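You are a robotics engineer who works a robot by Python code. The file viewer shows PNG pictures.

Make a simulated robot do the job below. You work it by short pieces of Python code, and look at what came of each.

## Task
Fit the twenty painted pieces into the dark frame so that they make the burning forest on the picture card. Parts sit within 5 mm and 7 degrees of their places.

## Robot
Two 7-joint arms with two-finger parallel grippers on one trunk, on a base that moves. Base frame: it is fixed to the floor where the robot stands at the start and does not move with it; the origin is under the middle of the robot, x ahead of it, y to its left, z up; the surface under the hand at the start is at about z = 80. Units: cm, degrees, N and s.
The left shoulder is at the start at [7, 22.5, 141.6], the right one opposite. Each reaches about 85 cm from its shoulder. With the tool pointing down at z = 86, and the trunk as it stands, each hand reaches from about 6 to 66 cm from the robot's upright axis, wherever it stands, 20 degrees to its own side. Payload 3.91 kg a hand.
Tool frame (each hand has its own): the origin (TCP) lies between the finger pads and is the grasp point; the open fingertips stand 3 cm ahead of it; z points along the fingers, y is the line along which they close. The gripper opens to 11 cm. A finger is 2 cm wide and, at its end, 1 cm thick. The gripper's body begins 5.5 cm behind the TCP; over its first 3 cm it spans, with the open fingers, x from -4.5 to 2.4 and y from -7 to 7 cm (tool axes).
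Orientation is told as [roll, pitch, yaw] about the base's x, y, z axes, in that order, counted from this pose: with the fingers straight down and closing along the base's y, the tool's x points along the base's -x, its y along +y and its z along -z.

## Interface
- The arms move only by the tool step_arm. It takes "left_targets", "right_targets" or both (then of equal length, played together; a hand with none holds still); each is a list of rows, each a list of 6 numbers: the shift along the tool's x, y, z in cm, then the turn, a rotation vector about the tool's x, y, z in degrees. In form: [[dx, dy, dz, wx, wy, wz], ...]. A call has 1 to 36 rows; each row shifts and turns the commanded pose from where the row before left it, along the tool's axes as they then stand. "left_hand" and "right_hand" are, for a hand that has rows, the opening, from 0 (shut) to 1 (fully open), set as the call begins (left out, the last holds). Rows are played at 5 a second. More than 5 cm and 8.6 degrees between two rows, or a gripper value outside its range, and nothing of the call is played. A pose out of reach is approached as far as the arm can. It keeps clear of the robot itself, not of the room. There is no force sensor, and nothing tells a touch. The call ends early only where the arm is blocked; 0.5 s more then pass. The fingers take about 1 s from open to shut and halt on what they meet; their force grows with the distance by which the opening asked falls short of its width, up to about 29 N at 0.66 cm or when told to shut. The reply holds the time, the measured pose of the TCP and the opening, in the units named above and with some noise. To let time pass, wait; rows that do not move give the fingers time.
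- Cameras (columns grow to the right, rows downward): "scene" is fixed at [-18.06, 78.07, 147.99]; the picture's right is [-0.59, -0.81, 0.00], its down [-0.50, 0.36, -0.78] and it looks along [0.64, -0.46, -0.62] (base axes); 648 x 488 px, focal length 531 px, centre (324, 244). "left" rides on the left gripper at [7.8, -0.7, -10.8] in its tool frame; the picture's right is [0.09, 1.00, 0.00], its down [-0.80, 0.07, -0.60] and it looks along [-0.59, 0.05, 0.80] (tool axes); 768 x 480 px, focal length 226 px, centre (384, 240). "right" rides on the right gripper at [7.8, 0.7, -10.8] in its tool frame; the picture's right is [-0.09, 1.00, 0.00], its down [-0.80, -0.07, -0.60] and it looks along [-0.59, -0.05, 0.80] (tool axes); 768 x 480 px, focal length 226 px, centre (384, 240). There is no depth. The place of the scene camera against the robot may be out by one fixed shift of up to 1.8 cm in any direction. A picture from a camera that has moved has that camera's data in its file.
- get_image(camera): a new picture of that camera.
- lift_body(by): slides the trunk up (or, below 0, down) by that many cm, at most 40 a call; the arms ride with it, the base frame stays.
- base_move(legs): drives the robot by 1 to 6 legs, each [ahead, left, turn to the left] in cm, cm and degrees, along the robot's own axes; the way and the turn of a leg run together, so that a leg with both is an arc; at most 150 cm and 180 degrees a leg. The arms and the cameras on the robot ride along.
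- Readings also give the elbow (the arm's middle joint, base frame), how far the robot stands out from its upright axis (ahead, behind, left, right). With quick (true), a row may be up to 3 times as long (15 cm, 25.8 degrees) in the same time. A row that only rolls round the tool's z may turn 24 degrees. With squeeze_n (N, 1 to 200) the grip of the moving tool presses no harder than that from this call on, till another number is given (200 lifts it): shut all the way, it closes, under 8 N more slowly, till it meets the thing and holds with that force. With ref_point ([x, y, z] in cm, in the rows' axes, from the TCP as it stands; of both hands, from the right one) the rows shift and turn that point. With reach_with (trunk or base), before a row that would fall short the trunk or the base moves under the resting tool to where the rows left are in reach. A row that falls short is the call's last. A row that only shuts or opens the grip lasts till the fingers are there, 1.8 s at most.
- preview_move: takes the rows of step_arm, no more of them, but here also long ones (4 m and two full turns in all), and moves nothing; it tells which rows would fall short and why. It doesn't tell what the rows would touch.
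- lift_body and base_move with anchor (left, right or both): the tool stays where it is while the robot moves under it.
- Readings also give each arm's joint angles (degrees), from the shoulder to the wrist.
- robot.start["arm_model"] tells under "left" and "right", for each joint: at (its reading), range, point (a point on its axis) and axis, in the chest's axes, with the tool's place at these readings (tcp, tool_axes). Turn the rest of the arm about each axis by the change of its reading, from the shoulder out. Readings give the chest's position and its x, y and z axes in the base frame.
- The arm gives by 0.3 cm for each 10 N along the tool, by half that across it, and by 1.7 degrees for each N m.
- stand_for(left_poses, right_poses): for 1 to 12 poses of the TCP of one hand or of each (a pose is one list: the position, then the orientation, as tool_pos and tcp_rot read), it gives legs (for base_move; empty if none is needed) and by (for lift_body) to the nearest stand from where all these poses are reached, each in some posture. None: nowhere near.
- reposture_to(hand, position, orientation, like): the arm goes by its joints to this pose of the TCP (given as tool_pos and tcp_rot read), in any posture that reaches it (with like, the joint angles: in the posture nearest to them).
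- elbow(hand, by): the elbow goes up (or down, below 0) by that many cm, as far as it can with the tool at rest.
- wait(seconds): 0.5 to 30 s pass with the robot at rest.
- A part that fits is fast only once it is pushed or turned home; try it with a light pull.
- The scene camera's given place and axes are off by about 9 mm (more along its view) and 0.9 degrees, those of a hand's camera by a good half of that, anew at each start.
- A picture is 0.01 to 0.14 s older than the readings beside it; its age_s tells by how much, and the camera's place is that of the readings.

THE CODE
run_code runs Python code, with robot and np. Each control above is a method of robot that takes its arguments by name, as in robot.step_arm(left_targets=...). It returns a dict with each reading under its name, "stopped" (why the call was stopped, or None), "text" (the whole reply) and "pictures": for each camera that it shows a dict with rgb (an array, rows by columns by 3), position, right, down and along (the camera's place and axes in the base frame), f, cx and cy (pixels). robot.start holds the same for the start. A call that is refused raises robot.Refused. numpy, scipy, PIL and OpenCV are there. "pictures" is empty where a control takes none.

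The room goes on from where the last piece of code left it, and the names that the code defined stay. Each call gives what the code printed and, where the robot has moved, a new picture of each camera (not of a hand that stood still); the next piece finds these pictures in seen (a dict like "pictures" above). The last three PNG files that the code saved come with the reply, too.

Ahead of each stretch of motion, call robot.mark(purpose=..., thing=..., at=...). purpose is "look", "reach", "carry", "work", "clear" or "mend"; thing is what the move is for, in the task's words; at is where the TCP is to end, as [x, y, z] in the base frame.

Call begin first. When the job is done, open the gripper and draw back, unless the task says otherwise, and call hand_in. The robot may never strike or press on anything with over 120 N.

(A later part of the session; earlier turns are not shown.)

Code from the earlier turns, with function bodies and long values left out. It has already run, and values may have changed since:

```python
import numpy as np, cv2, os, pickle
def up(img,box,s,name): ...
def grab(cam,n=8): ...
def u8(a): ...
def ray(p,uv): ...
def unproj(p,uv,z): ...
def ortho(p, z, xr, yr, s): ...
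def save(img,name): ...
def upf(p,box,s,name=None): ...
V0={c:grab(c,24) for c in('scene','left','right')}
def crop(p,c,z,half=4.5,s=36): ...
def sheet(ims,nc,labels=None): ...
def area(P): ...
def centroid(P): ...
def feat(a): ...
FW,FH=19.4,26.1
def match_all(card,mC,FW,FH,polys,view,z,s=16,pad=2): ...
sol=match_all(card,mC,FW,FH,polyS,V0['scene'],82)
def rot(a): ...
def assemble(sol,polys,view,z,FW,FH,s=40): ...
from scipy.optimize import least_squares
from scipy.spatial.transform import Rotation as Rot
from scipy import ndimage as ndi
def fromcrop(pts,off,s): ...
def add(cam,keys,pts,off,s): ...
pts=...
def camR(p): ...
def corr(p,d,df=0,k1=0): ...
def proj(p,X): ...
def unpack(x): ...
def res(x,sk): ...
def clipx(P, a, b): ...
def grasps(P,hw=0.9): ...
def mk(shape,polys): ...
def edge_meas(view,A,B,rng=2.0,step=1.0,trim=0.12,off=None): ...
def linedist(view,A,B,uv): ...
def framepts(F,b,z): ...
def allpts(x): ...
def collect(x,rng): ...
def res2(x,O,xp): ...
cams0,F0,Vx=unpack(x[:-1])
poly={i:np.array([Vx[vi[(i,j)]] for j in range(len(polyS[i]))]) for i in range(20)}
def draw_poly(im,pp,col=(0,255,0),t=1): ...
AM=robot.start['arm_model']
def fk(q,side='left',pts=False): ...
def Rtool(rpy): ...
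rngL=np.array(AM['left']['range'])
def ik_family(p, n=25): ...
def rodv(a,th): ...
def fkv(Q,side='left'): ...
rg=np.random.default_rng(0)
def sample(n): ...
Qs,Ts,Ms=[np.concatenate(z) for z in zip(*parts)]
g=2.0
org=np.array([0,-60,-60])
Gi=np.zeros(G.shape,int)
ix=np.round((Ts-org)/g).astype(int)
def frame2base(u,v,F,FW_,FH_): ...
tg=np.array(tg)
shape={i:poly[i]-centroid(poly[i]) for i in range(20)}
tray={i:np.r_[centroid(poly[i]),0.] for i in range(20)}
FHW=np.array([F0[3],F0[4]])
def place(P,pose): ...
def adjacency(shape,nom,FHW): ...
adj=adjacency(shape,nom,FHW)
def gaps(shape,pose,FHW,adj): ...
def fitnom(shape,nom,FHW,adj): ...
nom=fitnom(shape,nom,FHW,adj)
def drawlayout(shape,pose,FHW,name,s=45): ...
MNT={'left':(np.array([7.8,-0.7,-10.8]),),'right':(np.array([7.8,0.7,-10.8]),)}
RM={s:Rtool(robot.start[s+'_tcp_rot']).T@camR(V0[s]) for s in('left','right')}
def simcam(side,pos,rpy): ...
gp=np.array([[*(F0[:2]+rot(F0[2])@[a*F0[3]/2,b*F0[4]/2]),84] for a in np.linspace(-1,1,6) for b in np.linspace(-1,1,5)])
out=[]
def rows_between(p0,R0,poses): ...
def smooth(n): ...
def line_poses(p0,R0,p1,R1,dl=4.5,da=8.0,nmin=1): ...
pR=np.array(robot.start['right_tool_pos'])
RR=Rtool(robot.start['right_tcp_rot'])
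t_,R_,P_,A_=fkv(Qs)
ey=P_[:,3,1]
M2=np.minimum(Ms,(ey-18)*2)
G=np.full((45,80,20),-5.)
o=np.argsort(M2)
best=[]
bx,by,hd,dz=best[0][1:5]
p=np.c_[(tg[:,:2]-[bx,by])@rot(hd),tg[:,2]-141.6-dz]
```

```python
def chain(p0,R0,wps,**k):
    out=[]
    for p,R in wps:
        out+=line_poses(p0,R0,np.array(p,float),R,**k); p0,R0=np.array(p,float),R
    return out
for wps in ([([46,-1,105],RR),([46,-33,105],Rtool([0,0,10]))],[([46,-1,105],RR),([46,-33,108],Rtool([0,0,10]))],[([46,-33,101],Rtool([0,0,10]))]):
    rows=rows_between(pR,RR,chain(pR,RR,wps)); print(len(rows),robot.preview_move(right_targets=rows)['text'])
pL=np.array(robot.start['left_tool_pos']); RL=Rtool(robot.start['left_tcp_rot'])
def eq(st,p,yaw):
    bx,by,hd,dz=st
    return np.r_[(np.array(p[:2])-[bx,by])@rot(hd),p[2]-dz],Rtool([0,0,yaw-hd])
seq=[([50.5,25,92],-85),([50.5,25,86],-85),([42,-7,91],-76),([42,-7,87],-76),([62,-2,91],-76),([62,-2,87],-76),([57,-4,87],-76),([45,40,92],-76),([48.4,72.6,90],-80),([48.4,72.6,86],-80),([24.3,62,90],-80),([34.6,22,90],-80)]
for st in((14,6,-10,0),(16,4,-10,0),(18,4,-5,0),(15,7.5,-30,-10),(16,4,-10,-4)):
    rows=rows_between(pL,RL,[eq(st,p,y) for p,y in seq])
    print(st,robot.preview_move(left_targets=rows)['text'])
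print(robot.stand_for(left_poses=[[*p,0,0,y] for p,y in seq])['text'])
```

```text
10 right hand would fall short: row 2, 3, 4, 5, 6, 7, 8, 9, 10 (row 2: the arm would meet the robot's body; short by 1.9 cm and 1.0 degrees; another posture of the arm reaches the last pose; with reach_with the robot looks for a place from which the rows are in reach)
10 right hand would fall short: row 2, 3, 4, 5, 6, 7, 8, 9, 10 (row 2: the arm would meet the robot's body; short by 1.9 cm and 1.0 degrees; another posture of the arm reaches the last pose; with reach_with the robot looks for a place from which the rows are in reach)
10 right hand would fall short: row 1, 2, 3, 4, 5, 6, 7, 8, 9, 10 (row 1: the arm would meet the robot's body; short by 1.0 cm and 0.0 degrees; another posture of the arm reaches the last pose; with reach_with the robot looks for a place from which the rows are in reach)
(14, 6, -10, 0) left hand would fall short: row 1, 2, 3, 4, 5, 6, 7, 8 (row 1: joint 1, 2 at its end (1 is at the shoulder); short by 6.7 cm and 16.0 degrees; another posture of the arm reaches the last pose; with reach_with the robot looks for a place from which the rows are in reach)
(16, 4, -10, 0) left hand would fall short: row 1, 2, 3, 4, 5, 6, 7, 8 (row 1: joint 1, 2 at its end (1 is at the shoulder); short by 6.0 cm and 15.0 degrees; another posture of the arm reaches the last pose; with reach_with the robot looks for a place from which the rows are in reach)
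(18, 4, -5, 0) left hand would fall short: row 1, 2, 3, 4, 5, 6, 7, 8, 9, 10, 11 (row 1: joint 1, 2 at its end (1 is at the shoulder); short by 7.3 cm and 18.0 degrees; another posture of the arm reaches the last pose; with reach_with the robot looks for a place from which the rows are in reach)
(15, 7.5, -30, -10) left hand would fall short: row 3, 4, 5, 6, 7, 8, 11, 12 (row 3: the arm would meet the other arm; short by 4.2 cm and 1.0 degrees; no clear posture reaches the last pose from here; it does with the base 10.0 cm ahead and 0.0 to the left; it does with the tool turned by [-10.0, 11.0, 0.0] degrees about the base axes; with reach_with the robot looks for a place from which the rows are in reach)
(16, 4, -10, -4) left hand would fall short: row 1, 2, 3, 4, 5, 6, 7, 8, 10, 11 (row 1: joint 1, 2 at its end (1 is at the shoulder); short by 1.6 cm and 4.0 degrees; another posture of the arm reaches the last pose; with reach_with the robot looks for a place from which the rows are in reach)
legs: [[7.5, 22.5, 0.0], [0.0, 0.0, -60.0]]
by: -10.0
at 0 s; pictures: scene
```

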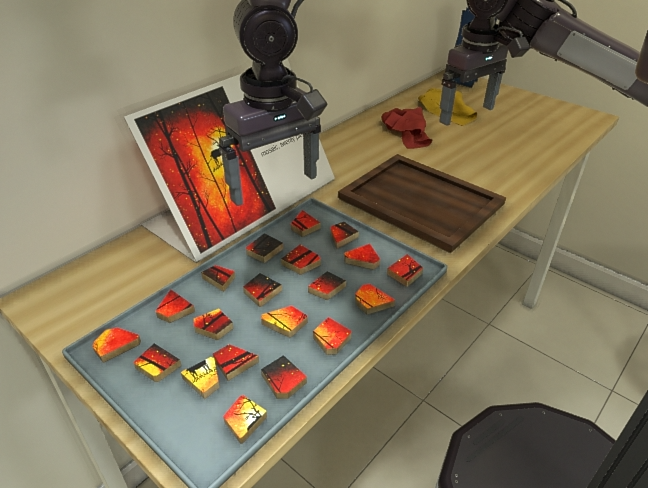

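```python
def sample2(n):
    Q=np.c_[rg.uniform(-66,100,n),rg.uniform(-10,75,n),rg.uniform(-120,140,n),rg.uniform(10,144,n),np.zeros(n),np.zeros(n),np.zeros(n)]
    t,R,P,A=fkv(Q); a5,a6=A[:,4],A[:,5]; b=np.cross(a5,a6)
    Q[:,4]=np.degrees(np.arctan(-a6[:,2]/b[:,2]))
    t,R,P,A=fkv(Q); z=R[:,:,2]; b=np.cross(A[:,5],z)
    Q[:,5]=np.degrees(np.arctan2(-b[:,2],-z[:,2]))
    t,R,P,A=fkv(Q); Q[:,6]=-np.degrees(np.arctan2(-R[:,1,0],-R[:,0,0]))
    mg=np.minimum(Q[:,:6]-rngL[:6,0],rngL[:6,1]-Q[:,:6]); mg[:,3]=np.minimum(mg[:,3],(Q[:,3]-20)*0.6); mg[:,4]*=0.5
    mg=np.minimum(mg.min(1),(P[:,3,1]-19)*2)
    ok=(mg>0)&(R[:,2,2]<-0.999)&(t[:,2]<-35)&(t[:,2]>-62)&(t[:,0]>-38)&(Q[:,5]<-30)
    return Q[ok],t[ok],mg[ok]
parts=[sample2(400000) for _ in range(25)]
Qs,Ts,Ms=[np.concatenate(z) for z in zip(*parts)]
org=np.array([-40,-60,-64]); G=np.full((65,80,20),-5.); Gi=np.zeros(G.shape,int)
ix=np.round((Ts-org)/g).astype(int); o=np.argsort(Ms); G[tuple(ix[o].T)]=Ms[o]; Gi[tuple(ix[o].T)]=o
best=[]
for bx in range(0,22,2):
  for by in range(-4,32,2):
    for hd in range(-70,1,5):
      for dz in range(-12,3,2):
        p=np.c_[(tg[:,:2]-[bx,by])@rot(hd),tg[:,2]-141.6-dz]
        m=ndi.map_coordinates(G,((p-org)/g).T,order=1,cval=-5)
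        best.append((m.min(),bx,by,hd,dz,m.mean()))
best.sort(reverse=True)
for hd in range(-70,1,5): print([np.round(b,1) for b in best if b[3]==hd][:2])
for st in([b for b in best if b[3]==-35][0],):
  bx,by,hd,dz=st[1:5]
  p=np.c_[(tg[:,:2]-[bx,by])@rot(hd),tg[:,2]-141.6-dz]
  for k in range(0,80,2):
    j=Gi[tuple(np.round((p[k]-org)/g).astype(int))]; print(k//2%20,tg[k].round(0),Qs[j].round(0),Ms[j].round(0))
```

```text
[array([ -4.1,   4. ,  30. , -70. ,  -2. ,  11.7]), array([ -4.7,   2. ,  30. , -70. ,   2. ,  15.3])]
[array([ -3.4,   6. ,  28. , -65. ,   0. ,  13. ]), array([ -3.6,   6. ,  30. , -65. ,   0. ,  13.4])]
[array([ -0.4,   0. ,  20. , -60. ,   2. ,  15.2]), array([ -0.6,   6. ,  30. , -60. ,   2. ,  15.6])]
[array([  2.6,   0. ,  20. , -55. ,   2. ,  16. ]), array([  2.5,   0. ,  22. , -55. ,   2. ,  15.9])]
[array([  4.8,   0. ,  18. , -50. ,   2. ,  16.2]), array([  4.7,   0. ,  22. , -50. ,   2. ,  15.7])]
[array([  5.4,   0. ,  12. , -45. ,  -6. ,  12.9]), array([  5.3,   0. ,  12. , -45. ,  -4. ,  13.2])]
[array([  6.9,   0. ,  16. , -40. ,   2. ,  15.9]), array([  6.9,   0. ,  16. , -40. ,   0. ,  14.2])]
[array([  8.1,   2. ,  14. , -35. ,   2. ,  15.6]), array([  7.4,   4. ,  14. , -35. ,   2. ,  15.3])]
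[array([  8. ,   4. ,  12. , -30. ,   2. ,  15.4]), array([  8. ,   6. ,  12. , -30. ,   2. ,  15.3])]
[array([  8. ,  10. ,   8. , -25. ,   2. ,  15.6]), array([  7.8,  10. ,  10. , -25. ,   2. ,  15.2])]
[array([  7.9,  14. ,   6. , -20. ,   2. ,  16. ]), array([  7.8,  12. ,   8. , -20. ,   2. ,  15.4])]
[array([  7.8,  16. ,   6. , -15. ,   2. ,  16. ]), array([  7.5,  14. ,   6. , -15. ,   2. ,  15.6])]
[array([  7.7,  20. ,   4. , -10. ,   2. ,  17. ]), array([  7.5,  16. ,   4. , -10. ,   2. ,  16. ])]
[array([ 6.2, 20. ,  2. , -5. ,  2. , 16.9]), array([ 5.9, 20. ,  2. , -5. ,  0. , 15.5])]
[array([ 4. , 18. ,  0. ,  0. , -2. , 13.9]), array([ 3.9, 20. ,  2. ,  0. ,  0. , 14.7])]
0 [48. 73. 86.] [  -1.   34.   96.   36.    8.  -69. -102.] 9.0
1 [51. 61. 86.] [  4.  15.  84.  62.  11. -77. -94.] 25.0
2 [53. 52. 86.] [ -4.  13.  66.  65. -33. -74. -35.] 24.0
3 [56. 40. 86.] [ -7.  12.  50.  73. -48. -72.  -3.] 18.0
4 [58. 29. 86.] [ -2.  11.  33.  73. -43. -74.   8.] 21.0
5 [41. 68. 86.] [ -4.  15.  98.  62.  -8. -77. -89.] 25.0
6 [43. 58. 86.] [  13.    8.   94.   70.   48.  -71. -140.] 18.0
7 [46. 47. 86.] [ 53.  10. 128.  81.  55. -31. 177.] 15.0
8 [48. 36. 86.] [-18.   7.  41.  85. -51. -68.  10.] 16.0
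9 [50. 25. 86.] [-13.   9.  23.  87. -50. -73.  28.] 17.0
10 [34. 64. 86.] [   5.    9.  106.   70.   32.  -75. -137.] 20.0
11 [34. 59. 86.] [  14.    6.  110.   77.   52.  -70. -161.] 16.0
12 [37. 47. 86.] [-50.  28.  30.  90. -52. -34.  35.] 16.0
13 [40. 37. 86.] [-42.  57.  -8. 100. -39. -32.  73.] 23.0
14 [42. 26. 86.] [ 22.  66. -78. 100. -39. -30. 106.] 23.0
15 [24. 62. 86.] [  11.    6.  125.   79.   46.  -72. -170.] 16.0
16 [27. 54. 86.] [-52.   4.  52.  89. -54. -37.   4.] 13.0
17 [29. 43. 86.] [-53.   4.  35. 102. -44. -46.  15.] 13.0
18 [32. 32. 86.] [  29.   74. -109.  109.  -12.  -33.  102.] 35.0
19 [35. 22. 86.] [  49.   58. -119.  106.  -29.  -34.  123.] 28.0
0 [47. -2. 87.] [ 16.  10. -21.  68. -55. -72.  71.] 15.0
1 [40.  2. 87.] [ -1.  10. -20.  86. -49. -78.  68.] 16.0
2 [48. -6. 87.] [ 33.   9. -35.  49. -58. -61.  81.] 13.0
3 [62. -2. 87.] [ 34.   8. -10.  39. -35. -69.  37.] 11.0
4 [49.  9. 87.] [  3.  11.  -1.  77. -49. -75.  49.] 18.0
5 [57. -4. 87.] [ 34.   8. -17.  42. -45. -67.  53.] 13.0
6 [52. -4. 87.] [ 30.  10. -29.  49. -54. -62.  72.] 15.0
7 [59. 11. 87.] [ 11.  11.   7.  67. -43. -76.  33.] 19.0
8 [40.  7. 87.] [ -5.  11. -11.  88. -49. -77.  60.] 17.0
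9 [42. -7. 87.] [ 25.   8. -37.  61. -59. -65.  88.] 13.0
10 [52. -0. 87.] [ 16.   9. -15.  65. -50. -74.  61.] 14.0
11 [45.  8. 87.] [ -7.  10.  -3.  88. -48. -76.  51.] 17.0
12 [50.  4. 87.] [  9.  10.  -6.  74. -52. -77.  55.] 16.0
13 [60.  7. 87.] [ 22.  12.   2.  55. -42. -74.  34.] 19.0
14 [42. -2. 87.] [ 13.  11. -27.  72. -56. -71.  80.] 14.0
15 [56.  1. 87.] [ 23.  10. -12.  55. -46. -70.  52.] 16.0
16 [61.  2. 87.] [ 29.   8.  -5.  46. -33. -72.  32.] 14.0
17 [56.  6. 87.] [ 15.  11.  -4.  65. -48. -74.  48.] 18.0
18 [46.  4. 87.] [  6.  10. -12.  76. -51. -75.  62.] 16.0
19 [54. 11. 87.] [  5.  11.   5.  73. -48. -75.  41.] 18.0
at 0 s; pictures: none, as the robot has not moved
```

```python
def ik(side,p,R,q0,w=0.01):
    rr=np.array(AM[side]['range']); q0=np.array(q0,float)
    def f(q):
        t,Rr=fk(q,side); return np.r_[t-p,Rot.from_matrix(Rr@R.T).as_rotvec()*30,w*(q-q0)*[.3,1,.3,.1,.3,.1,.1]]
    S=least_squares(f,q0,bounds=(rr[:,0],rr[:,1])); return S.x,S.cost
for z in(102,104,107):
  for q0 in([20,15,0,80,-40,-100,0],[20,15,0,80,40,-100,0],[30,25,0,80,40,-100,0]):
    q,c=ik('right',np.array([52,-21,z-141.6]),Rtool([0,0,27]),q0); print(z,q.round(0),round(c,3))
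st=(9,9,-27,0)
for p,y in(([50.5,24.9,100],-88),([50.5,24.9,98],-88),([50.5,24.9,90],-88),([50.5,24.9,98],92)):
    pp,R=eq(st,p,y); q,c=ik('left',pp-[0,0,141.6],R,[-10,15,15,90,-45,-85,-20]); print(pp.round(1),q.round(0),round(c,3))
```

```text
102 [  16.   -2.    1.   89.   -8. -106.  -19.] 0.019
102 [  20.    7.  -18.   86.   44. -108.  -55.] 0.006
102 [  23.   10.  -24.   83.   58. -110.  -64.] 0.018
104 [  17.   -1.   -1.   91.   -3. -108.  -23.] 0.02
104 [  21.    9.  -19.   88.   43. -111.  -53.] 0.005
104 [  24.   12.  -26.   85.   58. -114.  -62.] 0.015
107 [  19.    0.   -3.   94.    2. -113.  -26.] 0.02
107 [  22.    9.  -17.   92.   34. -115.  -46.] 0.005
107 [  22.    9.  -17.   92.   34. -115.  -46.] 0.016
[ 29.8  33.  100. ] [ -24.   -1.   15.  125.   22. -103.  -97.] 0.038
[29.8 33.  98. ] [-24.  -4.  16. 122.  20. -99. -97.] 0.041
[29.8 33.  90. ] [-13.  -2.  35. 101. -84. -84. -11.] 0.023
[29.8 33.  98. ] [ -24.   -2.   14.  122.   25. -100.   80.] 0.043
at 0 s; pictures: none, as the robot has not moved
```

```python
qR=[21,8,-19,87,44,-109,-54]
pp,R=eq(st,[50.5,24.9,99],-88)
qL,c=ik('left',pp-[0,0,141.6],R,[-25,12,0,123,-15,-100,-75],w=0.005); print(qL.round(0),c)
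for side,q1 in(('right',qR),('left',qL)):
    q0=np.array(AM[side]['at'])
    print(side,[ (fk(q0+(np.array(q1)-q0)*t,side)[0]+[0,0,141.6]).round(0).tolist() for t in np.linspace(0,1,9)])
LOG=[]
def show(r):
    LOG.append({k:v for k,v in r.items() if k!='pictures'})
    print({k:v for k,v in r.items() if k not in('pictures','text','chest axes','stands out')})
robot.mark(purpose='clear',thing='right hand, out of the way of the dark frame',at=[52,-21,103])
r=robot.reposture_to(hand='right',position=[52,-21,103],orientation=[0,0,27],like=qR); show(r)
VR1=grab('right',16)
```

```text
[ -24.    2.   12.  123.   32. -102. -103.] 0.004102759576917794
right [[44.0, 1.0, 107.0], [45.0, -1.0, 106.0], [46.0, -4.0, 106.0], [47.0, -6.0, 105.0], [49.0, -9.0, 104.0], [50.0, -12.0, 104.0], [51.0, -15.0, 104.0], [52.0, -18.0, 103.0], [52.0, -21.0, 103.0]]
left [[38.0, 48.0, 111.0], [43.0, 44.0, 107.0], [47.0, 41.0, 107.0], [50.0, 40.0, 107.0], [50.0, 41.0, 108.0], [47.0, 43.0, 107.0], [42.0, 43.0, 104.0], [36.0, 40.0, 101.0], [30.0, 33.0, 99.0]]
{'stopped': None, 'time_s': 2.6, 'left_tool_pos': [38.18, 48.22, 110.66], 'left_tcp_rot': [-0.1, 0.1, 0.0], 'left_gripper_width': 11.01, 'left_joint angles': [-19.5, 107.9, -3.2, 104.4, -63.1, 10.7, 109.5], 'left_elbow': [11.96, 51.08, 149.35], 'right_tool_pos': [52.15, -20.95, 103.08], 'right_tcp_rot': [0.0, 0.0, 26.9], 'right_gripper_width': 11.01, 'right_joint angles': [18.9, 8.0, -17.1, 89.4, 40.8, -110.0, -52.0], 'right_elbow': [18.62, -26.0, 113.99], 'trunk travel left (down, up)': [-91.1, 2.9], 'robot x, y, heading': [-0.2, 0.18, -0.1], 'chest position': [0.49, 0.16, 141.5]}
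at 3 s; pictures: scene, right
```

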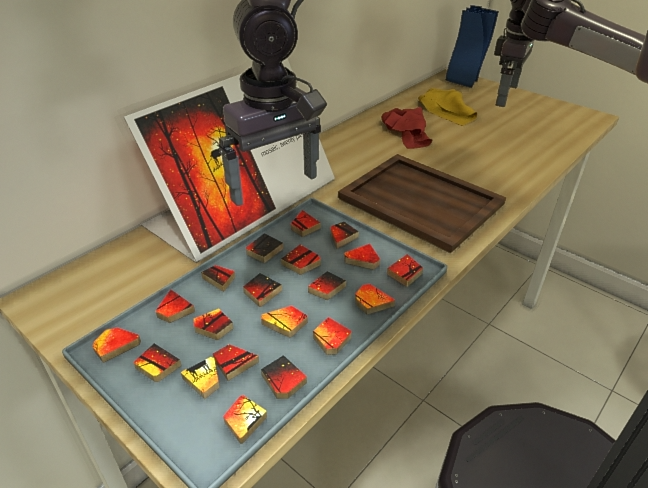

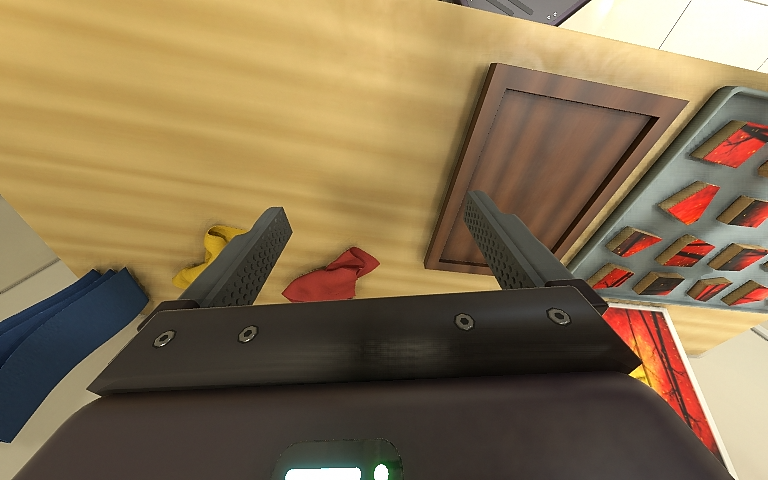

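```python
def sample3(n):
    Q=np.c_[rg.uniform(-66,130,n),rg.uniform(-10,88,n),rg.uniform(-147,147,n),rg.uniform(10,144,n),np.zeros(n),np.zeros(n),np.zeros(n)]
    t,R,P,A=fkv(Q); a5,a6=A[:,4],A[:,5]; b=np.cross(a5,a6)
    Q[:,4]=np.degrees(np.arctan(-a6[:,2]/b[:,2]))
    t,R,P,A=fkv(Q); z=R[:,:,2]; b=np.cross(A[:,5],z)
    Q[:,5]=np.degrees(np.arctan2(-b[:,2],-z[:,2]))
    t,R,P,A=fkv(Q); Q[:,6]=-np.degrees(np.arctan2(-R[:,1,0],-R[:,0,0]))
    ok=(abs(Q[:,4])<84)&(abs(Q[:,5])<115)&(R[:,2,2]<-0.999)&(t[:,2]<-40)&(t[:,2]>-60)&(t[:,0]>-38)
    S=P[:,1]; Wd=t+[0,0,19]-S; Wd/=np.linalg.norm(Wd,axis=1)[:,None]
    dn=np.array([0,0,-1.])-Wd*(-Wd[:,2:3]); dn/=np.linalg.norm(dn,axis=1)[:,None]; lf=np.cross(Wd,dn)
    e=P[:,3]-S; sw=np.degrees(np.arctan2((e*lf).sum(1),(e*dn).sum(1)))
    return Q[ok],t[ok],sw[ok]
parts=[sample3(400000) for _ in range(30)]
Q3,T3,SW=[np.concatenate(z) for z in zip(*parts)]
from scipy.spatial import cKDTree
kd=cKDTree(T3)
import matplotlib; matplotlib.use('Agg')
import matplotlib.pyplot as plt
pts=[([50.5,25,97],'9 z97'),([50.5,25,91],'9 z91'),([50.5,25,86],'9'),([42,-7,87],'P9'),([62,-2,91],'P3'),([40,7,91],'P8'),([34.6,22,91],'19'),([29.5,43,91],'17'),([24.3,62,91],'15'),([48.4,72.6,86],'0')]
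sts=[(9,9,-27,0),(16,5,-12,0),(3,13,-35,0)]
fig,ax=plt.subplots(3,10,figsize=(22,11))
for a,st_ in enumerate(sts):
    for b,(p,nm) in enumerate(pts):
        pp=eq(st_,p,0)[0]-[0,0,141.6]; j=kd.query_ball_point(pp,1.2)
        for k,cn in((0,'r'),(1,'g'),(2,'y'),(4,'b'),(5,'k'),(6,'m')): ax[a,b].plot(SW[j],Q3[j,k],'.',ms=2,c=cn)
        ax[a,b].set_title(nm); ax[a,b].set_xlim(-60,140); ax[a,b].set_ylim(-150,180); ax[a,b].grid()
plt.tight_layout(); plt.savefig('a.png',dpi=80); plt.close()
```

```text
Traceback (most recent call last):
  File "code20", line 18, in <module>
    import matplotlib; matplotlib.use('Agg')
    ^^^^^^^^^^^^^^^^^
ModuleNotFoundError: No module named 'matplotlib'
at 3 s; pictures: none, as the robot has not moved
```

```python
pts=[([50.5,25,97],'9 z97'),([50.5,25,91],'9 z91'),([50.5,25,86],'9'),([42,-7,87],'P9'),([62,-2,91],'P3'),([40,7,91],'P8'),([34.6,22,91],'19'),([29.5,43,91],'17'),([24.3,62,91],'15'),([48.4,72.6,86],'0')]
sts=[(9,9,-27,0),(16,5,-12,0),(3,13,-35,0)]
im=np.full((3*340,10*200,3),255,np.uint8)
for a,st_ in enumerate(sts):
    for b,(p,nm) in enumerate(pts):
        pp=eq(st_,p,0)[0]-[0,0,141.6]; j=kd.query_ball_point(pp,1.2)
        x0,y0=b*200,a*340
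        for v in(-90,0,90): cv2.line(im,(x0,y0+180-v),(x0+199,y0+180-v),(200,200,200))
        for v in(0,45,90): cv2.line(im,(x0+60+v,y0),(x0+60+v,y0+339),(200,200,200))
        cv2.rectangle(im,(x0,y0),(x0+199,y0+339),(0,0,0))
        for k,cn in((0,(255,0,0)),(1,(0,170,0)),(2,(220,200,0)),(4,(0,0,255)),(5,(0,0,0)),(6,(255,0,255))):
            for s_,q_ in zip(SW[j],Q3[j,k]):
                if -60<s_<140 and q_>-160: cv2.circle(im,(int(x0+60+s_),int(y0+180-q_)),1,cn,-1)
        cv2.putText(im,nm,(x0+3,y0+18),0,0.6,(0,0,0),1)
save(im,'a.png')
```

```text
at 3 s; pictures: a.png
```

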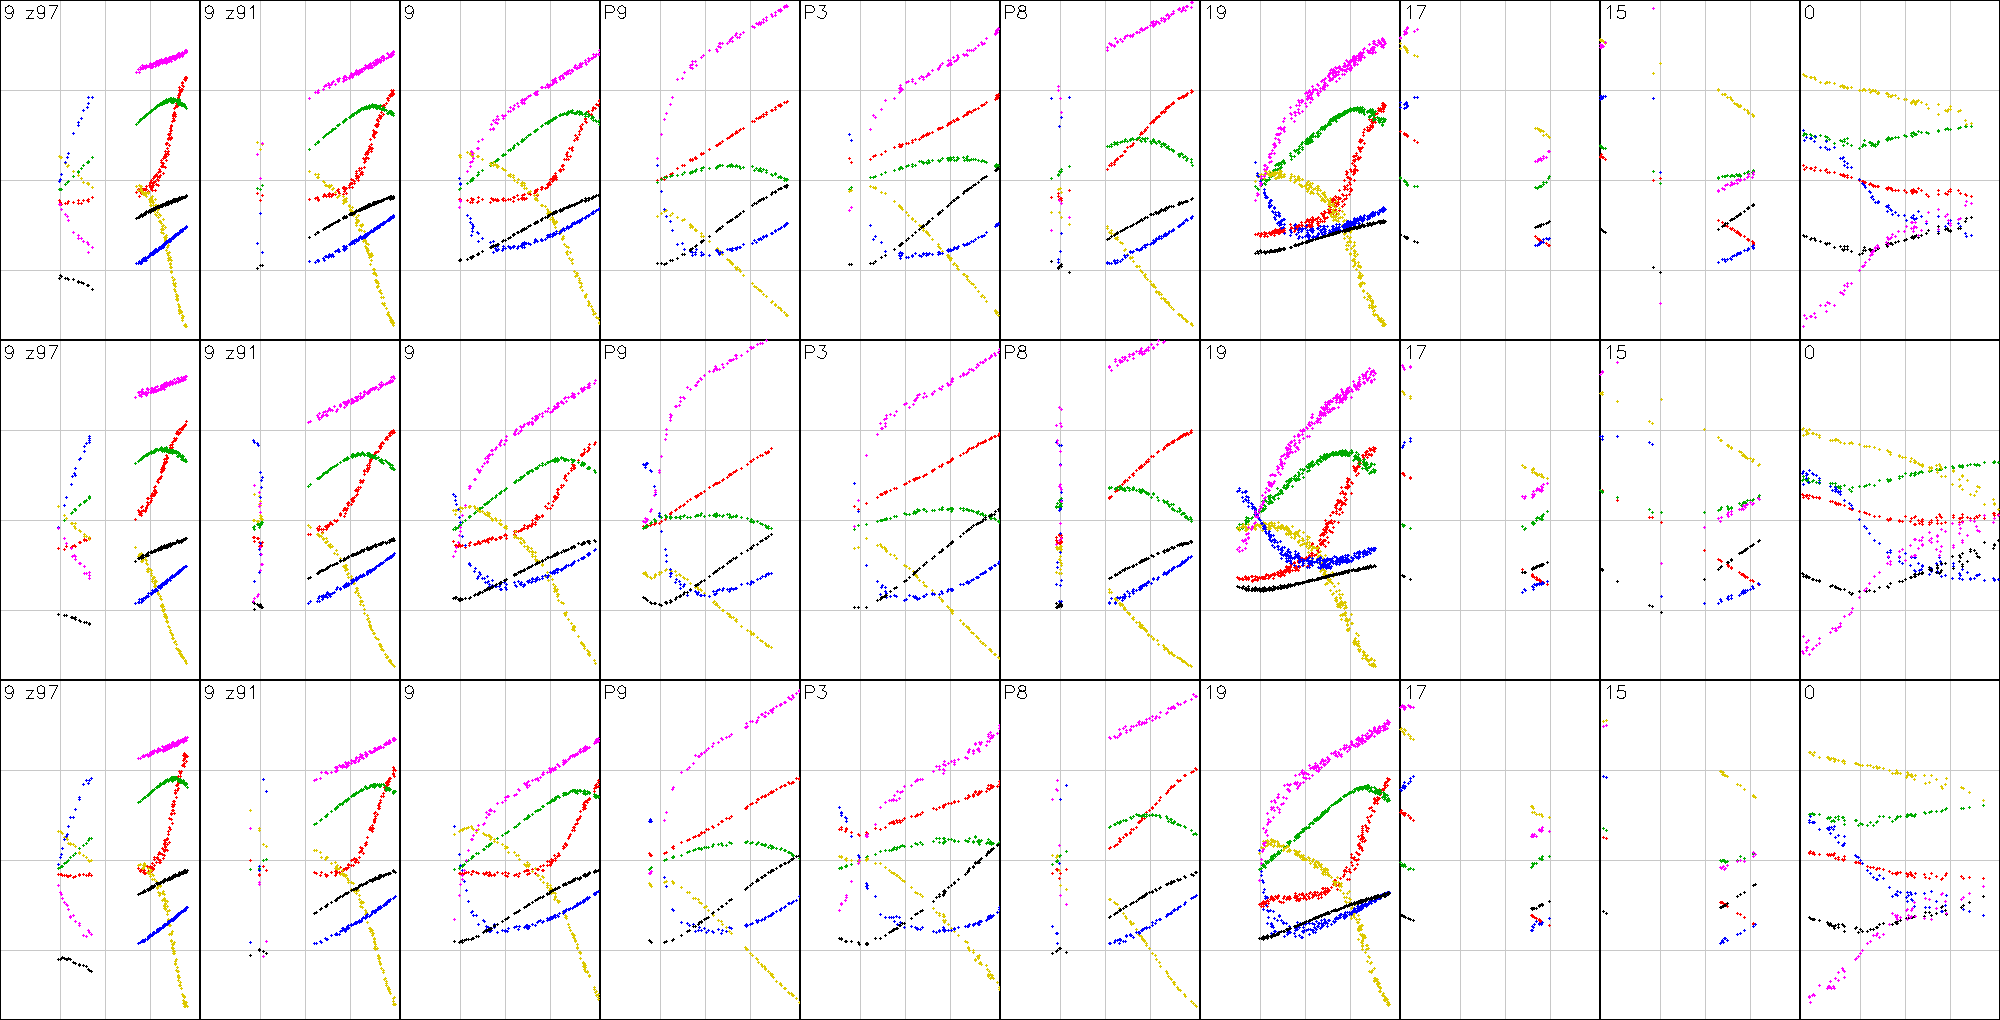

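```python
_,_,P3,_=fkv(Q3)
M3=np.min([Q3[:,0]+66,(Q3[:,1]+3)*1.5,90-Q3[:,1],147-abs(Q3[:,2]),(Q3[:,3]-20)*0.7,144-Q3[:,3],84-abs(Q3[:,4]),Q3[:,5]+88],0)
M3[SW<5]=-5
org=np.array([-40,-60,-64]); G=np.full((65,80,20),-5.); Gi=np.zeros(G.shape,int)
ix=np.round((T3-org)/g).astype(int); o=np.argsort(M3); G[tuple(ix[o].T)]=M3[o]; Gi[tuple(ix[o].T)]=o
tg=np.array([[*centroid(poly[i]),z] for i in range(20) for z in(86,90)]+[[*frame2base(sol[i][2],sol[i][3],F0,FW,FH),z] for i in range(20) for z in(87,90)])
best=[]
for bx in range(0,24,2):
  for by in range(-4,26,2):
    for hd in range(-45,16,5):
      for dz in(-10,-8,-6,-4,-2,0,2,2.8):
        p=np.c_[(tg[:,:2]-[bx,by])@rot(hd),tg[:,2]-141.6-dz]
        m=ndi.map_coordinates(G,((p-org)/g).T,order=1,cval=-5)
        best.append((m.min(),bx,by,hd,dz,m.mean()))
best.sort(reverse=True)
for hd in range(-45,16,5): print([np.round(b,1) for b in best if b[3]==hd][:3])
for st in(best[0],):
  bx,by,hd,dz=st[1:5]
  p=np.c_[(tg[:,:2]-[bx,by])@rot(hd),tg[:,2]-141.6-dz]
  for k in range(1,80,2):
    j=Gi[tuple(np.round((p[k]-org)/g).astype(int))]; print(k//2%20,tg[k].round(0),Q3[j].round(0),'sw',SW[j].round(0),'m',M3[j].round(0))
```

```text
[array([  2.5,   0. ,  16. , -45. ,   2.8,  25.5]), array([  2.1,   0. ,  18. , -45. ,   2.8,  24.9]), array([  2.1,   0. ,  16. , -45. ,   2. ,  25.3])]
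[array([  5.6,   0. ,  16. , -40. ,   2. ,  25. ]), array([  5.6,   0. ,  14. , -40. ,   0. ,  24.6]), array([  5.5,   0. ,  12. , -40. ,  -2. ,  23.6])]
[array([  9.1,   0. ,  12. , -35. ,  -2. ,  23.5]), array([  8.7,   0. ,  14. , -35. ,   0. ,  24.2]), array([  8.6,   0. ,  14. , -35. ,  -2. ,  23.2])]
[array([  9.9,   2. ,  12. , -30. ,  -2. ,  23.4]), array([  9.1,   4. ,  12. , -30. ,   2. ,  25.6]), array([  8.6,   2. ,  12. , -30. ,   0. ,  24.5])]
[array([  9.7,   4. ,  10. , -25. ,  -2. ,  23.5]), array([  9.5,   6. ,   8. , -25. ,  -2. ,  23.6]), array([  9.5,   6. ,  10. , -25. ,   0. ,  24.5])]
[array([ 11. ,   8. ,   8. , -20. ,   0. ,  24.4]), array([ 10.1,   8. ,   6. , -20. ,  -2. ,  23.5]), array([  9.5,   6. ,   8. , -20. ,  -2. ,  23.3])]
[array([ 10.9,  10. ,   6. , -15. ,   0. ,  24.1]), array([ 10.6,   8. ,   6. , -15. ,  -2. ,  23. ]), array([ 10.2,  12. ,   4. , -15. ,  -2. ,  22.9])]
[array([ 11.4,  12. ,   4. , -10. ,  -2. ,  22.4]), array([ 10.7,  14. ,   4. , -10. ,   0. ,  23.6]), array([ 10. ,  14. ,   4. , -10. ,  -2. ,  22.1])]
[array([ 9.5, 18. ,  2. , -5. ,  0. , 23. ]), array([ 9.3, 20. ,  4. , -5. ,  2.8, 24. ]), array([ 9. , 16. ,  2. , -5. , -2. , 21.8])]
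[array([ 8.7, 22. ,  2. ,  0. ,  2. , 23.4]), array([ 8. , 22. ,  2. ,  0. ,  2.8, 24.1]), array([ 7.9, 22. ,  0. ,  0. ,  0. , 22.6])]
[array([ 5.5, 22. ,  0. ,  5. ,  0. , 21.7]), array([ 4.9, 18. , -2. ,  5. , -6. , 18.8]), array([ 4.7, 22. , -4. ,  5. , -6. , 18.8])]
[array([ 1.7, 22. , -4. , 10. , -6. , 18.4]), array([ 1.1, 20. , -4. , 10. , -8. , 17.5]), array([ 0.8, 22. , -4. , 10. , -8. , 17. ])]
[array([-1.1, 22. , -4. , 15. , -6. , 17.6]), array([-2.4, 20. , -4. , 15. , -8. , 16.5]), array([ -2.7,  20. ,  -4. ,  15. , -10. ,  15.4])]
0 [48. 73. 90.] [  55.   75. -127.   42.  -24.   37.   84.] sw 168.0 m 15.0
1 [51. 61. 90.] [-13.  69.  -7.  60. -63.  -8.  57.] sw 110.0 m 21.0
2 [53. 52. 90.] [-10.  69. -13.  75. -62. -14.  72.] sw 105.0 m 21.0
3 [56. 40. 90.] [ 19.  69. -48.  86. -61. -18.  94.] sw 105.0 m 21.0
4 [58. 29. 90.] [  73.   57. -116.   94.  -51.  -11.  125.] sw 120.0 m 31.0
5 [41. 68. 90.] [-42.  66.  18.  59. -59.  -2.  46.] sw 117.0 m 24.0
6 [43. 58. 90.] [-43.  65.  19.  79. -60. -13.  62.] sw 108.0 m 23.0
7 [46. 47. 90.] [-38.  62.  12.  94. -62. -23.  76.] sw 101.0 m 22.0
8 [48. 36. 90.] [-12.  66. -20. 102. -62. -29.  96.] sw 96.0 m 22.0
9 [50. 25. 90.] [  70.   59. -116.  104.  -49.  -19.  130.] sw 117.0 m 31.0
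10 [34. 64. 90.] [-51.  44.  45.  75. -68. -22.  36.] sw 94.0 m 15.0
11 [34. 59. 90.] [-51.  40.  45.  84. -69. -27.  41.] sw 90.0 m 15.0
12 [37. 47. 90.] [-50.  36.  36. 101. -69. -36.  56.] sw 84.0 m 15.0
13 [40. 37. 90.] [-38.  62.  -1. 113. -58. -36.  93.] sw 96.0 m 26.0
14 [42. 26. 90.] [  64.   63. -117.  115.  -46.  -30.  133.] sw 114.0 m 27.0
15 [24. 62. 90.] [-53.  28.  57.  80. -71. -29.  23.] sw 86.0 m 13.0
16 [27. 54. 90.] [-53.  19.  53.  98. -72. -37.  32.] sw 80.0 m 12.0
17 [29. 43. 90.] [-52.   7.  44. 115. -71. -50.  39.] sw 69.0 m 13.0
18 [32. 32. 90.] [-47.  73. -12. 123. -38. -39.  98.] sw 115.0 m 17.0
19 [35. 22. 90.] [-12.  56. -37. 120. -61. -53. 114.] sw 68.0 m 23.0
0 [47. -2. 90.] [  71.   12. -113.   89.  -63.  -18.  167.] sw 104.0 m 21.0
1 [40.  2. 90.] [  71.   13. -121.  101.  -58.  -24.  176.] sw 104.0 m 24.0
2 [48. -6. 90.] [ 56.   7. -95.  77. -72. -30. 157.] sw 84.0 m 12.0
3 [62. -2. 90.] [ 62.   7. -92.  55. -69. -19. 135.] sw 96.0 m 14.0
4 [49.  9. 90.] [  74.   31. -119.  101.  -56.  -20.  157.] sw 111.0 m 28.0
5 [57. -4. 90.] [  67.    7. -101.   65.  -68.  -15.  147.] sw 101.0 m 16.0
6 [52. -4. 90.] [  68.    7. -110.   76.  -63.  -15.  159.] sw 104.0 m 15.0
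7 [59. 11. 90.] [  76.   29. -117.   81.  -55.   -7.  143.] sw 118.0 m 29.0
8 [40.  7. 90.] [  70.   26. -120.  111.  -59.  -30.  171.] sw 102.0 m 25.0
9 [42. -7. 90.] [  59.    5. -100.   84.  -74.  -29.  167.] sw 85.0 m 10.0
10 [52. -0. 90.] [  72.   13. -114.   83.  -60.  -14.  160.] sw 108.0 m 23.0
11 [45.  8. 90.] [  72.   29. -120.  104.  -55.  -24.  162.] sw 108.0 m 27.0
12 [50.  4. 90.] [  75.   19. -118.   92.  -57.  -15.  162.] sw 111.0 m 27.0
13 [60.  7. 90.] [  76.   18. -118.   71.  -55.   -2.  145.] sw 120.0 m 29.0
14 [42. -2. 90.] [  72.   10. -117.   95.  -61.  -20.  173.] sw 105.0 m 20.0
15 [56.  1. 90.] [  71.   13. -112.   73.  -60.  -10.  152.] sw 110.0 m 23.0
16 [61.  2. 90.] [  74.   15. -114.   68.  -58.   -5.  145.] sw 116.0 m 26.0
17 [56.  6. 90.] [  75.   23. -118.   85.  -55.  -11.  153.] sw 115.0 m 29.0
18 [46.  4. 90.] [  73.   20. -119.   96.  -57.  -19.  164.] sw 109.0 m 27.0
19 [54. 11. 90.] [  75.   31. -118.   93.  -55.  -14.  151.] sw 114.0 m 29.0
at 3 s; pictures: none, as the robot has not moved
```

```python
st=(9,7,-18,0)
pp,R=eq(st,[50.5,24.9,96],-88)
qL,c=ik('left',pp-[0,0,141.6],R,[10,68,-45,110,-65,-25,45],w=0.005); print(pp,qL.round(0),c)
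q0=np.array(r['left_joint angles'])
path=np.array([(fk(q0+(np.array(qL)-q0)*t,'left')[0]+[0,0,141.6]) for t in np.linspace(0,1,9)]); print(path.round(0))
assert path[:,0].max()<48 and path[:,2].min()>93
VL1=grab('left',16)
robot.mark(purpose='reach',thing='painted piece for the near right corner',at=[50.5,24.9,86])
r=robot.reposture_to(hand='left',position=[float(v) for v in pp],orientation=[0,0,-70],like=[float(v) for v in qL]); show(r)
VL2=grab('left',16); VL2['rd']=LOG[-1]; VL1['rd']=LOG[-2]; VR1['rd']=LOG[-2]
VS1=grab('scene',24)
for v in(VL1,VL2):
    Rr=Rtool(v['rd']['left_tcp_rot']); print(Rr.T@(v['position']-v['rd']['left_tool_pos']),(Rr.T@camR(v)).T.round(4))
```

```text
[33.93744123 29.84811691 96.        ] [ 22.  65. -49. 109. -74. -30.  50.] 0.00041940594643002704
[[ 38.  48. 111.]
 [ 36.  48. 109.]
 [ 34.  47. 106.]
 [ 33.  46. 104.]
 [ 33.  44. 101.]
 [ 32.  41.  99.]
 [ 33.  37.  98.]
 [ 33.  34.  97.]
 [ 34.  30.  96.]]
{'stopped': None, 'time_s': 5.3, 'left_tool_pos': [33.97, 29.8, 95.94], 'left_tcp_rot': [-0.2, 0.1, -69.9], 'left_gripper_width': 11.01, 'left_joint angles': [22.1, 65.6, -49.5, 111.3, -74.5, -30.2, 52.1], 'left_elbow': [13.46, 49.38, 129.32], 'right_tool_pos': [52.15, -20.77, 103.05], 'right_tcp_rot': [0.1, 0.4, 26.9], 'right_gripper_width': 11.01, 'right_joint angles': [19.2, 8.2, -17.6, 89.2, 40.8, -110.2, -51.7], 'right_elbow': [18.74, -26.38, 114.16], 'trunk travel left (down, up)': [-91.1, 2.9], 'robot x, y, heading': [-0.2, 0.18, -0.1], 'chest position': [0.41, 0.17, 141.5]}
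[  7.57883803  -0.80882529 -10.78539363] [[ 0.0872  0.9962 -0.0011]
 [-0.801   0.0694 -0.5946]
 [-0.5923  0.0527  0.804 ]]
[  7.76002718  -0.67678303 -10.92417699] [[ 0.0922  0.9957 -0.0014]
 [-0.8     0.0732 -0.5955]
 [-0.5928  0.056   0.8034]]
at 5 s; pictures: scene, left
```

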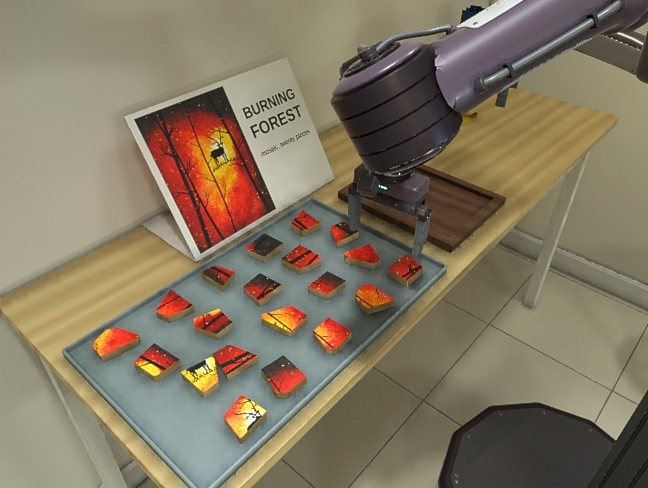

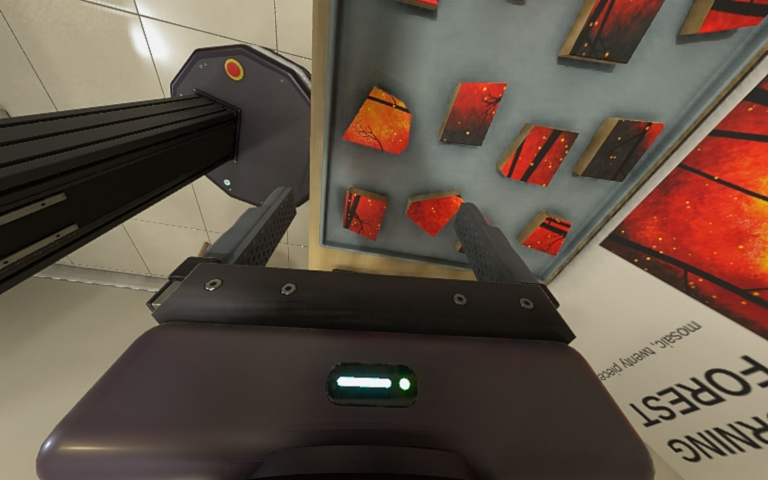

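```python
def best_grasps(P):
    G=grasps(P,0.95); n=len(P); out=[]
    for g in G:
        if g['inner']:
            if g['marg']<0.45: continue
            sc=6+4*abs(g['x0'])+8*(0.95-g['marg']); kind='vert'; ang=g['ang']
        else:
            if g['cover']<1.85: continue
            sc=g['sl']+4*abs(g['x0'])+(0.5*(g['sl']-8) if g['sl']>8 else 0); kind='edge'; ang=g['ang']
        out.append((sc,kind,g))
    out.sort(key=lambda a:a[0]); res=[]
    for sc,kind,g in out:
        if all(abs((g['ang']-h['ang']+90)%180-90)>20 for _,_,h in res): res.append((sc,kind,g))
    return res
order=[9,14,1,8,2,0,18,11,6,10,12,4,5,15,17,19,3,16,13,7]
for i in order:
    print(i,'turn',round((nom[i][2]+F0[2]+180)%360-180),[(round(float(sc),1),k,'e%d'%g['e'],int(g['ang']%180),'x0',round(float(g['x0']),1),'sl',int(g['sl']),'w',round(float(g['w']),1)) for sc,k,g in best_grasps(shape[i])[:3]])
```

```text
9 turn 9 [(8.8, 'edge', 'e2', 86, 'x0', 0.0, 'sl', 8, 'w', 4.9), (9.5, 'vert', 'e0', 158, 'x0', -0.8, 'sl', 0, 'w', 5.3), (34.1, 'edge', 'e3', 3, 'x0', 0.0, 'sl', 25, 'w', 5.3)]
14 turn 3 [(6.9, 'vert', 'e1', 84, 'x0', 0.2, 'sl', 0, 'w', 5.4), (7.1, 'vert', 'e4', 35, 'x0', -0.2, 'sl', 0, 'w', 5.6), (8.3, 'edge', 'e2', 164, 'x0', 0.0, 'sl', 8, 'w', 5.8)]
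1 turn -91 [(8.5, 'vert', 'e0', 130, 'x0', 0.5, 'sl', 0, 'w', 5.6), (9.4, 'vert', 'e1', 13, 'x0', -0.8, 'sl', 0, 'w', 5.1), (11.3, 'vert', 'e2', 90, 'x0', -1.3, 'sl', 0, 'w', 6.2)]
8 turn 88 [(3.9, 'edge', 'e4', 17, 'x0', 0.0, 'sl', 3, 'w', 5.5), (13.7, 'vert', 'e0', 107, 'x0', 1.6, 'sl', 0, 'w', 6.0)]
2 turn 177 [(9.2, 'vert', 'e2', 122, 'x0', 0.8, 'sl', 0, 'w', 5.6), (10.9, 'vert', 'e0', 96, 'x0', -1.1, 'sl', 0, 'w', 5.8), (13.5, 'vert', 'e3', 16, 'x0', -1.6, 'sl', 0, 'w', 4.1)]
0 turn -6 [(6.5, 'vert', 'e5', 93, 'x0', 0.0, 'sl', 0, 'w', 5.0), (7.7, 'vert', 'e3', 33, 'x0', 0.4, 'sl', 0, 'w', 5.9), (31.4, 'edge', 'e6', 9, 'x0', 0.0, 'sl', 23, 'w', 6.1)]
18 turn -178 [(6.9, 'vert', 'e4', 76, 'x0', 0.2, 'sl', 0, 'w', 5.7), (10.7, 'edge', 'e3', 11, 'x0', 0.0, 'sl', 9, 'w', 4.9), (48.3, 'edge', 'e1', 111, 'x0', 0.0, 'sl', 34, 'w', 6.4)]
11 turn 99 [(0.5, 'edge', 'e2', 94, 'x0', 0.0, 'sl', 0, 'w', 4.9), (10.5, 'vert', 'e1', 29, 'x0', 1.1, 'sl', 0, 'w', 5.1), (33.1, 'edge', 'e3', 4, 'x0', 0.0, 'sl', 24, 'w', 5.0)]
6 turn 87 [(8.4, 'vert', 'e1', 86, 'x0', -0.5, 'sl', 0, 'w', 5.2), (8.9, 'vert', 'e4', 31, 'x0', 0.6, 'sl', 0, 'w', 5.1), (10.4, 'vert', 'e2', 5, 'x0', -0.9, 'sl', 0, 'w', 5.2)]
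10 turn 12 [(10.7, 'vert', 'e4', 12, 'x0', 1.1, 'sl', 0, 'w', 5.2), (11.2, 'vert', 'e2', 161, 'x0', -1.2, 'sl', 0, 'w', 5.3), (12.1, 'vert', 'e0', 91, 'x0', -1.5, 'sl', 0, 'w', 5.4)]
12 turn -179 [(7.6, 'vert', 'e1', 77, 'x0', -0.4, 'sl', 0, 'w', 5.6), (8.7, 'vert', 'e4', 23, 'x0', 0.6, 'sl', 0, 'w', 5.2), (38.8, 'edge', 'e3', 106, 'x0', 0.0, 'sl', 28, 'w', 5.8)]
4 turn -172 [(0.2, 'edge', 'e1', 4, 'x0', 0.0, 'sl', 0, 'w', 4.7), (9.6, 'vert', 'e0', 120, 'x0', 0.8, 'sl', 0, 'w', 5.4), (36.2, 'edge', 'e2', 93, 'x0', 0.0, 'sl', 26, 'w', 5.4)]
5 turn -8 [(2.4, 'edge', 'e4', 19, 'x0', 0.0, 'sl', 2, 'w', 4.5), (12.4, 'vert', 'e2', 100, 'x0', -1.5, 'sl', 0, 'w', 5.8)]
15 turn -6 [(5.5, 'edge', 'e0', 114, 'x0', 0.0, 'sl', 5, 'w', 4.6), (12.1, 'vert', 'e3', 3, 'x0', -1.4, 'sl', 0, 'w', 5.2)]
17 turn -178 [(3.8, 'edge', 'e0', 105, 'x0', 0.0, 'sl', 3, 'w', 5.2), (11.7, 'vert', 'e4', 176, 'x0', -1.4, 'sl', 0, 'w', 5.5)]
19 turn 93 [(3.2, 'edge', 'e0', 99, 'x0', 0.0, 'sl', 3, 'w', 4.8), (11.3, 'edge', 'e1', 177, 'x0', 0.0, 'sl', 10, 'w', 5.5)]
3 turn 86 [(3.0, 'edge', 'e1', 110, 'x0', 0.0, 'sl', 2, 'w', 4.9), (3.3, 'edge', 'e4', 20, 'x0', 0.0, 'sl', 3, 'w', 5.8)]
16 turn 9 [(7.5, 'edge', 'e2', 100, 'x0', 0.0, 'sl', 7, 'w', 5.9), (11.6, 'edge', 'e4', 176, 'x0', 0.0, 'sl', 10, 'w', 5.0)]
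13 turn 85 [(3.9, 'edge', 'e0', 104, 'x0', 0.0, 'sl', 3, 'w', 4.2), (6.8, 'edge', 'e1', 18, 'x0', 0.0, 'sl', 6, 'w', 5.2)]
7 turn 85 [(3.6, 'edge', 'e0', 108, 'x0', 0.0, 'sl', 3, 'w', 5.1), (14.2, 'edge', 'e1', 18, 'x0', 0.0, 'sl', 12, 'w', 5.3)]
at 5 s; pictures: none, as the robot has not moved
```

```python
YAW={9:(-90,-81),14:(-96,-93),1:(-50,-141),8:(-165,-77),2:(-58,-241),0:(-87,-93),18:(5,-173),11:(-86,13),6:(-149,-62),10:(-84,-72),12:(-103,-282),4:(4,-168),5:(-160,-168),15:(-69,-75),17:(-73,-251),19:(-79,14),3:(-158,-72),16:(-83,-74),13:(-159,-74),7:(-73,12)}
def f2b(F,p): return F[:2]+rot(F[2])@np.array(p[:2])
def prev_seq(st,p0,y0,R0,wps):
    poses=[]; pc,yc=np.array(p0,float),y0
    for p,y in wps:
        pe,_=eq(st,p,y); ye=y-st[2]
        n=max(1,int(np.ceil(abs(ye-yc)/100)))
        for k in range(1,n+1): poses.append((pc+(pe-pc)*k/n,Rtool([0,0,yc+(ye-yc)*k/n])))
        pc,yc=pe,ye
    rows=rows_between(np.array(p0,float),R0,poses)
    return len(rows),robot.preview_move(left_targets=rows)['text']
pL=np.array(r['left_tool_pos']); RL=Rtool(r['left_tcp_rot'])
for i in order:
    a=tray[i][:2]; b=f2b(F0,nom[i]); ya,yb=YAW[i]
    print(i,prev_seq(st,pL,-70,RL,[([50.5,25,89.5],-88),([*a,89.5],ya),([*a,85.9],ya),([*a,89.5],ya),([*b,89.5],yb),([*b,87],yb),([*b,89.5],yb)]))
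```

```text
9 (7, 'every row is in reach')
14 (7, 'every row is in reach')
1 (7, 'every row is in reach')
8 (7, 'every row is in reach')
2 (8, 'every row is in reach')
0 (7, 'every row is in reach')
18 (8, 'every row is in reach')
11 (7, 'every row is in reach')
6 (7, 'every row is in reach')
10 (7, 'every row is in reach')
12 (8, 'every row is in reach')
4 (8, 'every row is in reach')
5 (7, 'every row is in reach')
15 (7, 'every row is in reach')
17 (8, 'every row is in reach')
19 (7, 'every row is in reach')
3 (7, 'every row is in reach')
16 (7, 'every row is in reach')
13 (7, 'every row is in reach')
7 (7, 'every row is in reach')
at 5 s; pictures: scene
```

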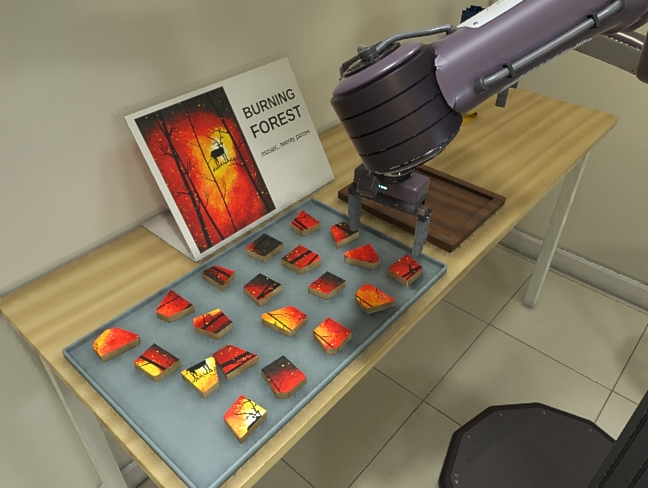

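```python
robot.mark(purpose='reach',thing='painted piece for the near right corner',at=[50.5,24.9,86])
r=robot.base_move(legs=[[8.05,8.2,-17.9]]); show(r)
VL3=grab('left',16); VL3['rd']=LOG[-1]
VR3=grab('right',16); VR3['rd']=LOG[-1]
for v in(VL3,):
    Rr=Rtool(v['rd']['left_tcp_rot']); print(Rr.T@(v['position']-v['rd']['left_tool_pos']),(Rr.T@camR(v)).T.round(4))
pickle.dump(dict(VL1=VL1,VL2=VL2,VL3=VL3,VR1=VR1,VR3=VR3,VS1=VS1),open('V1.pkl','wb'))
```

```text
{'stopped': None, 'time_s': 7.3, 'left_tool_pos': [50.72, 24.72, 95.93], 'left_tcp_rot': [-0.3, 0.1, -87.8], 'left_gripper_width': 11.01, 'left_joint angles': [22.1, 65.6, -49.5, 111.4, -74.5, -30.1, 52.2], 'left_elbow': [37.08, 49.65, 129.02], 'right_tool_pos': [52.51, -29.0, 103.02], 'right_tcp_rot': [0.0, 0.1, 9.1], 'right_gripper_width': 11.01, 'right_joint angles': [19.1, 8.2, -17.4, 89.4, 40.9, -110.1, -51.8], 'right_elbow': [18.86, -23.69, 114.06], 'trunk travel left (down, up)': [-91.0, 3.0], 'robot x, y, heading': [9.57, 7.03, -17.8], 'chest position': [9.72, 6.95, 141.47]}
[  7.92513551  -0.58409417 -10.92327612] [[ 0.0879  0.9961 -0.0028]
 [-0.8004  0.0689 -0.5955]
 [-0.593   0.0546  0.8034]]
at 7 s; pictures: scene, right, left
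```

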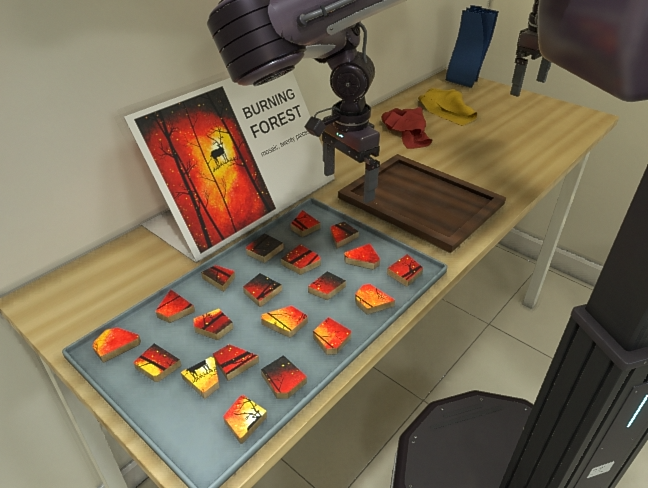

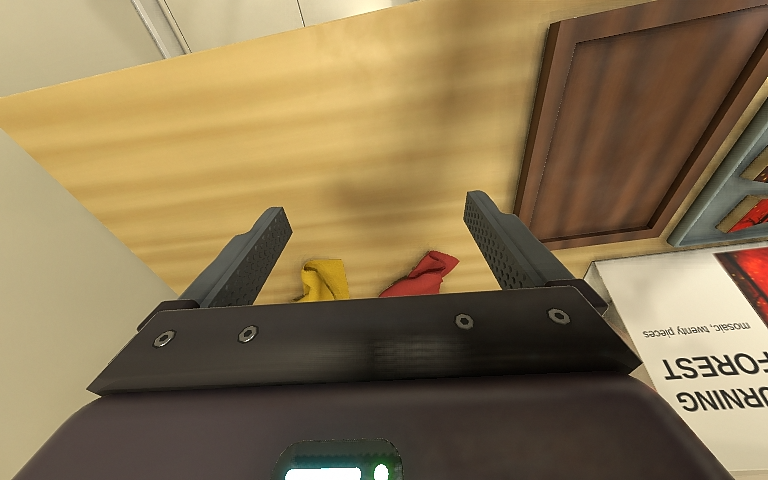

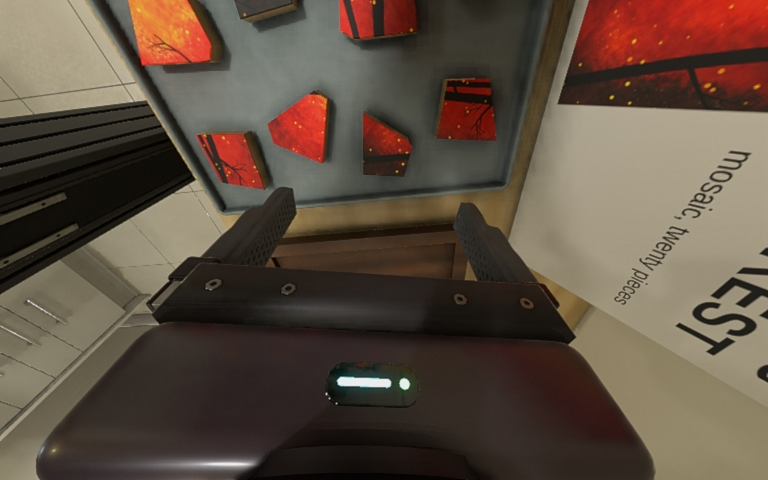

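```python
upf(VL3,(250,70,510,250),6,'a.png')
im1=upf(VL2,(235,175,315,275),10); im2=upf(VL2,(440,185,520,285),10)
save(255*(np.clip(np.hstack([im1,im2]),0,255)/255)**0.7,'b.png')
im1=upf(V0['right'],(225,195,305,295),10); im2=upf(V0['right'],(450,180,530,280),10)
save(255*(np.clip(np.hstack([im1,im2]),0,255)/255)**0.7,'c.png')
```

```text
at 7 s; pictures: a.png, b.png, c.png
```

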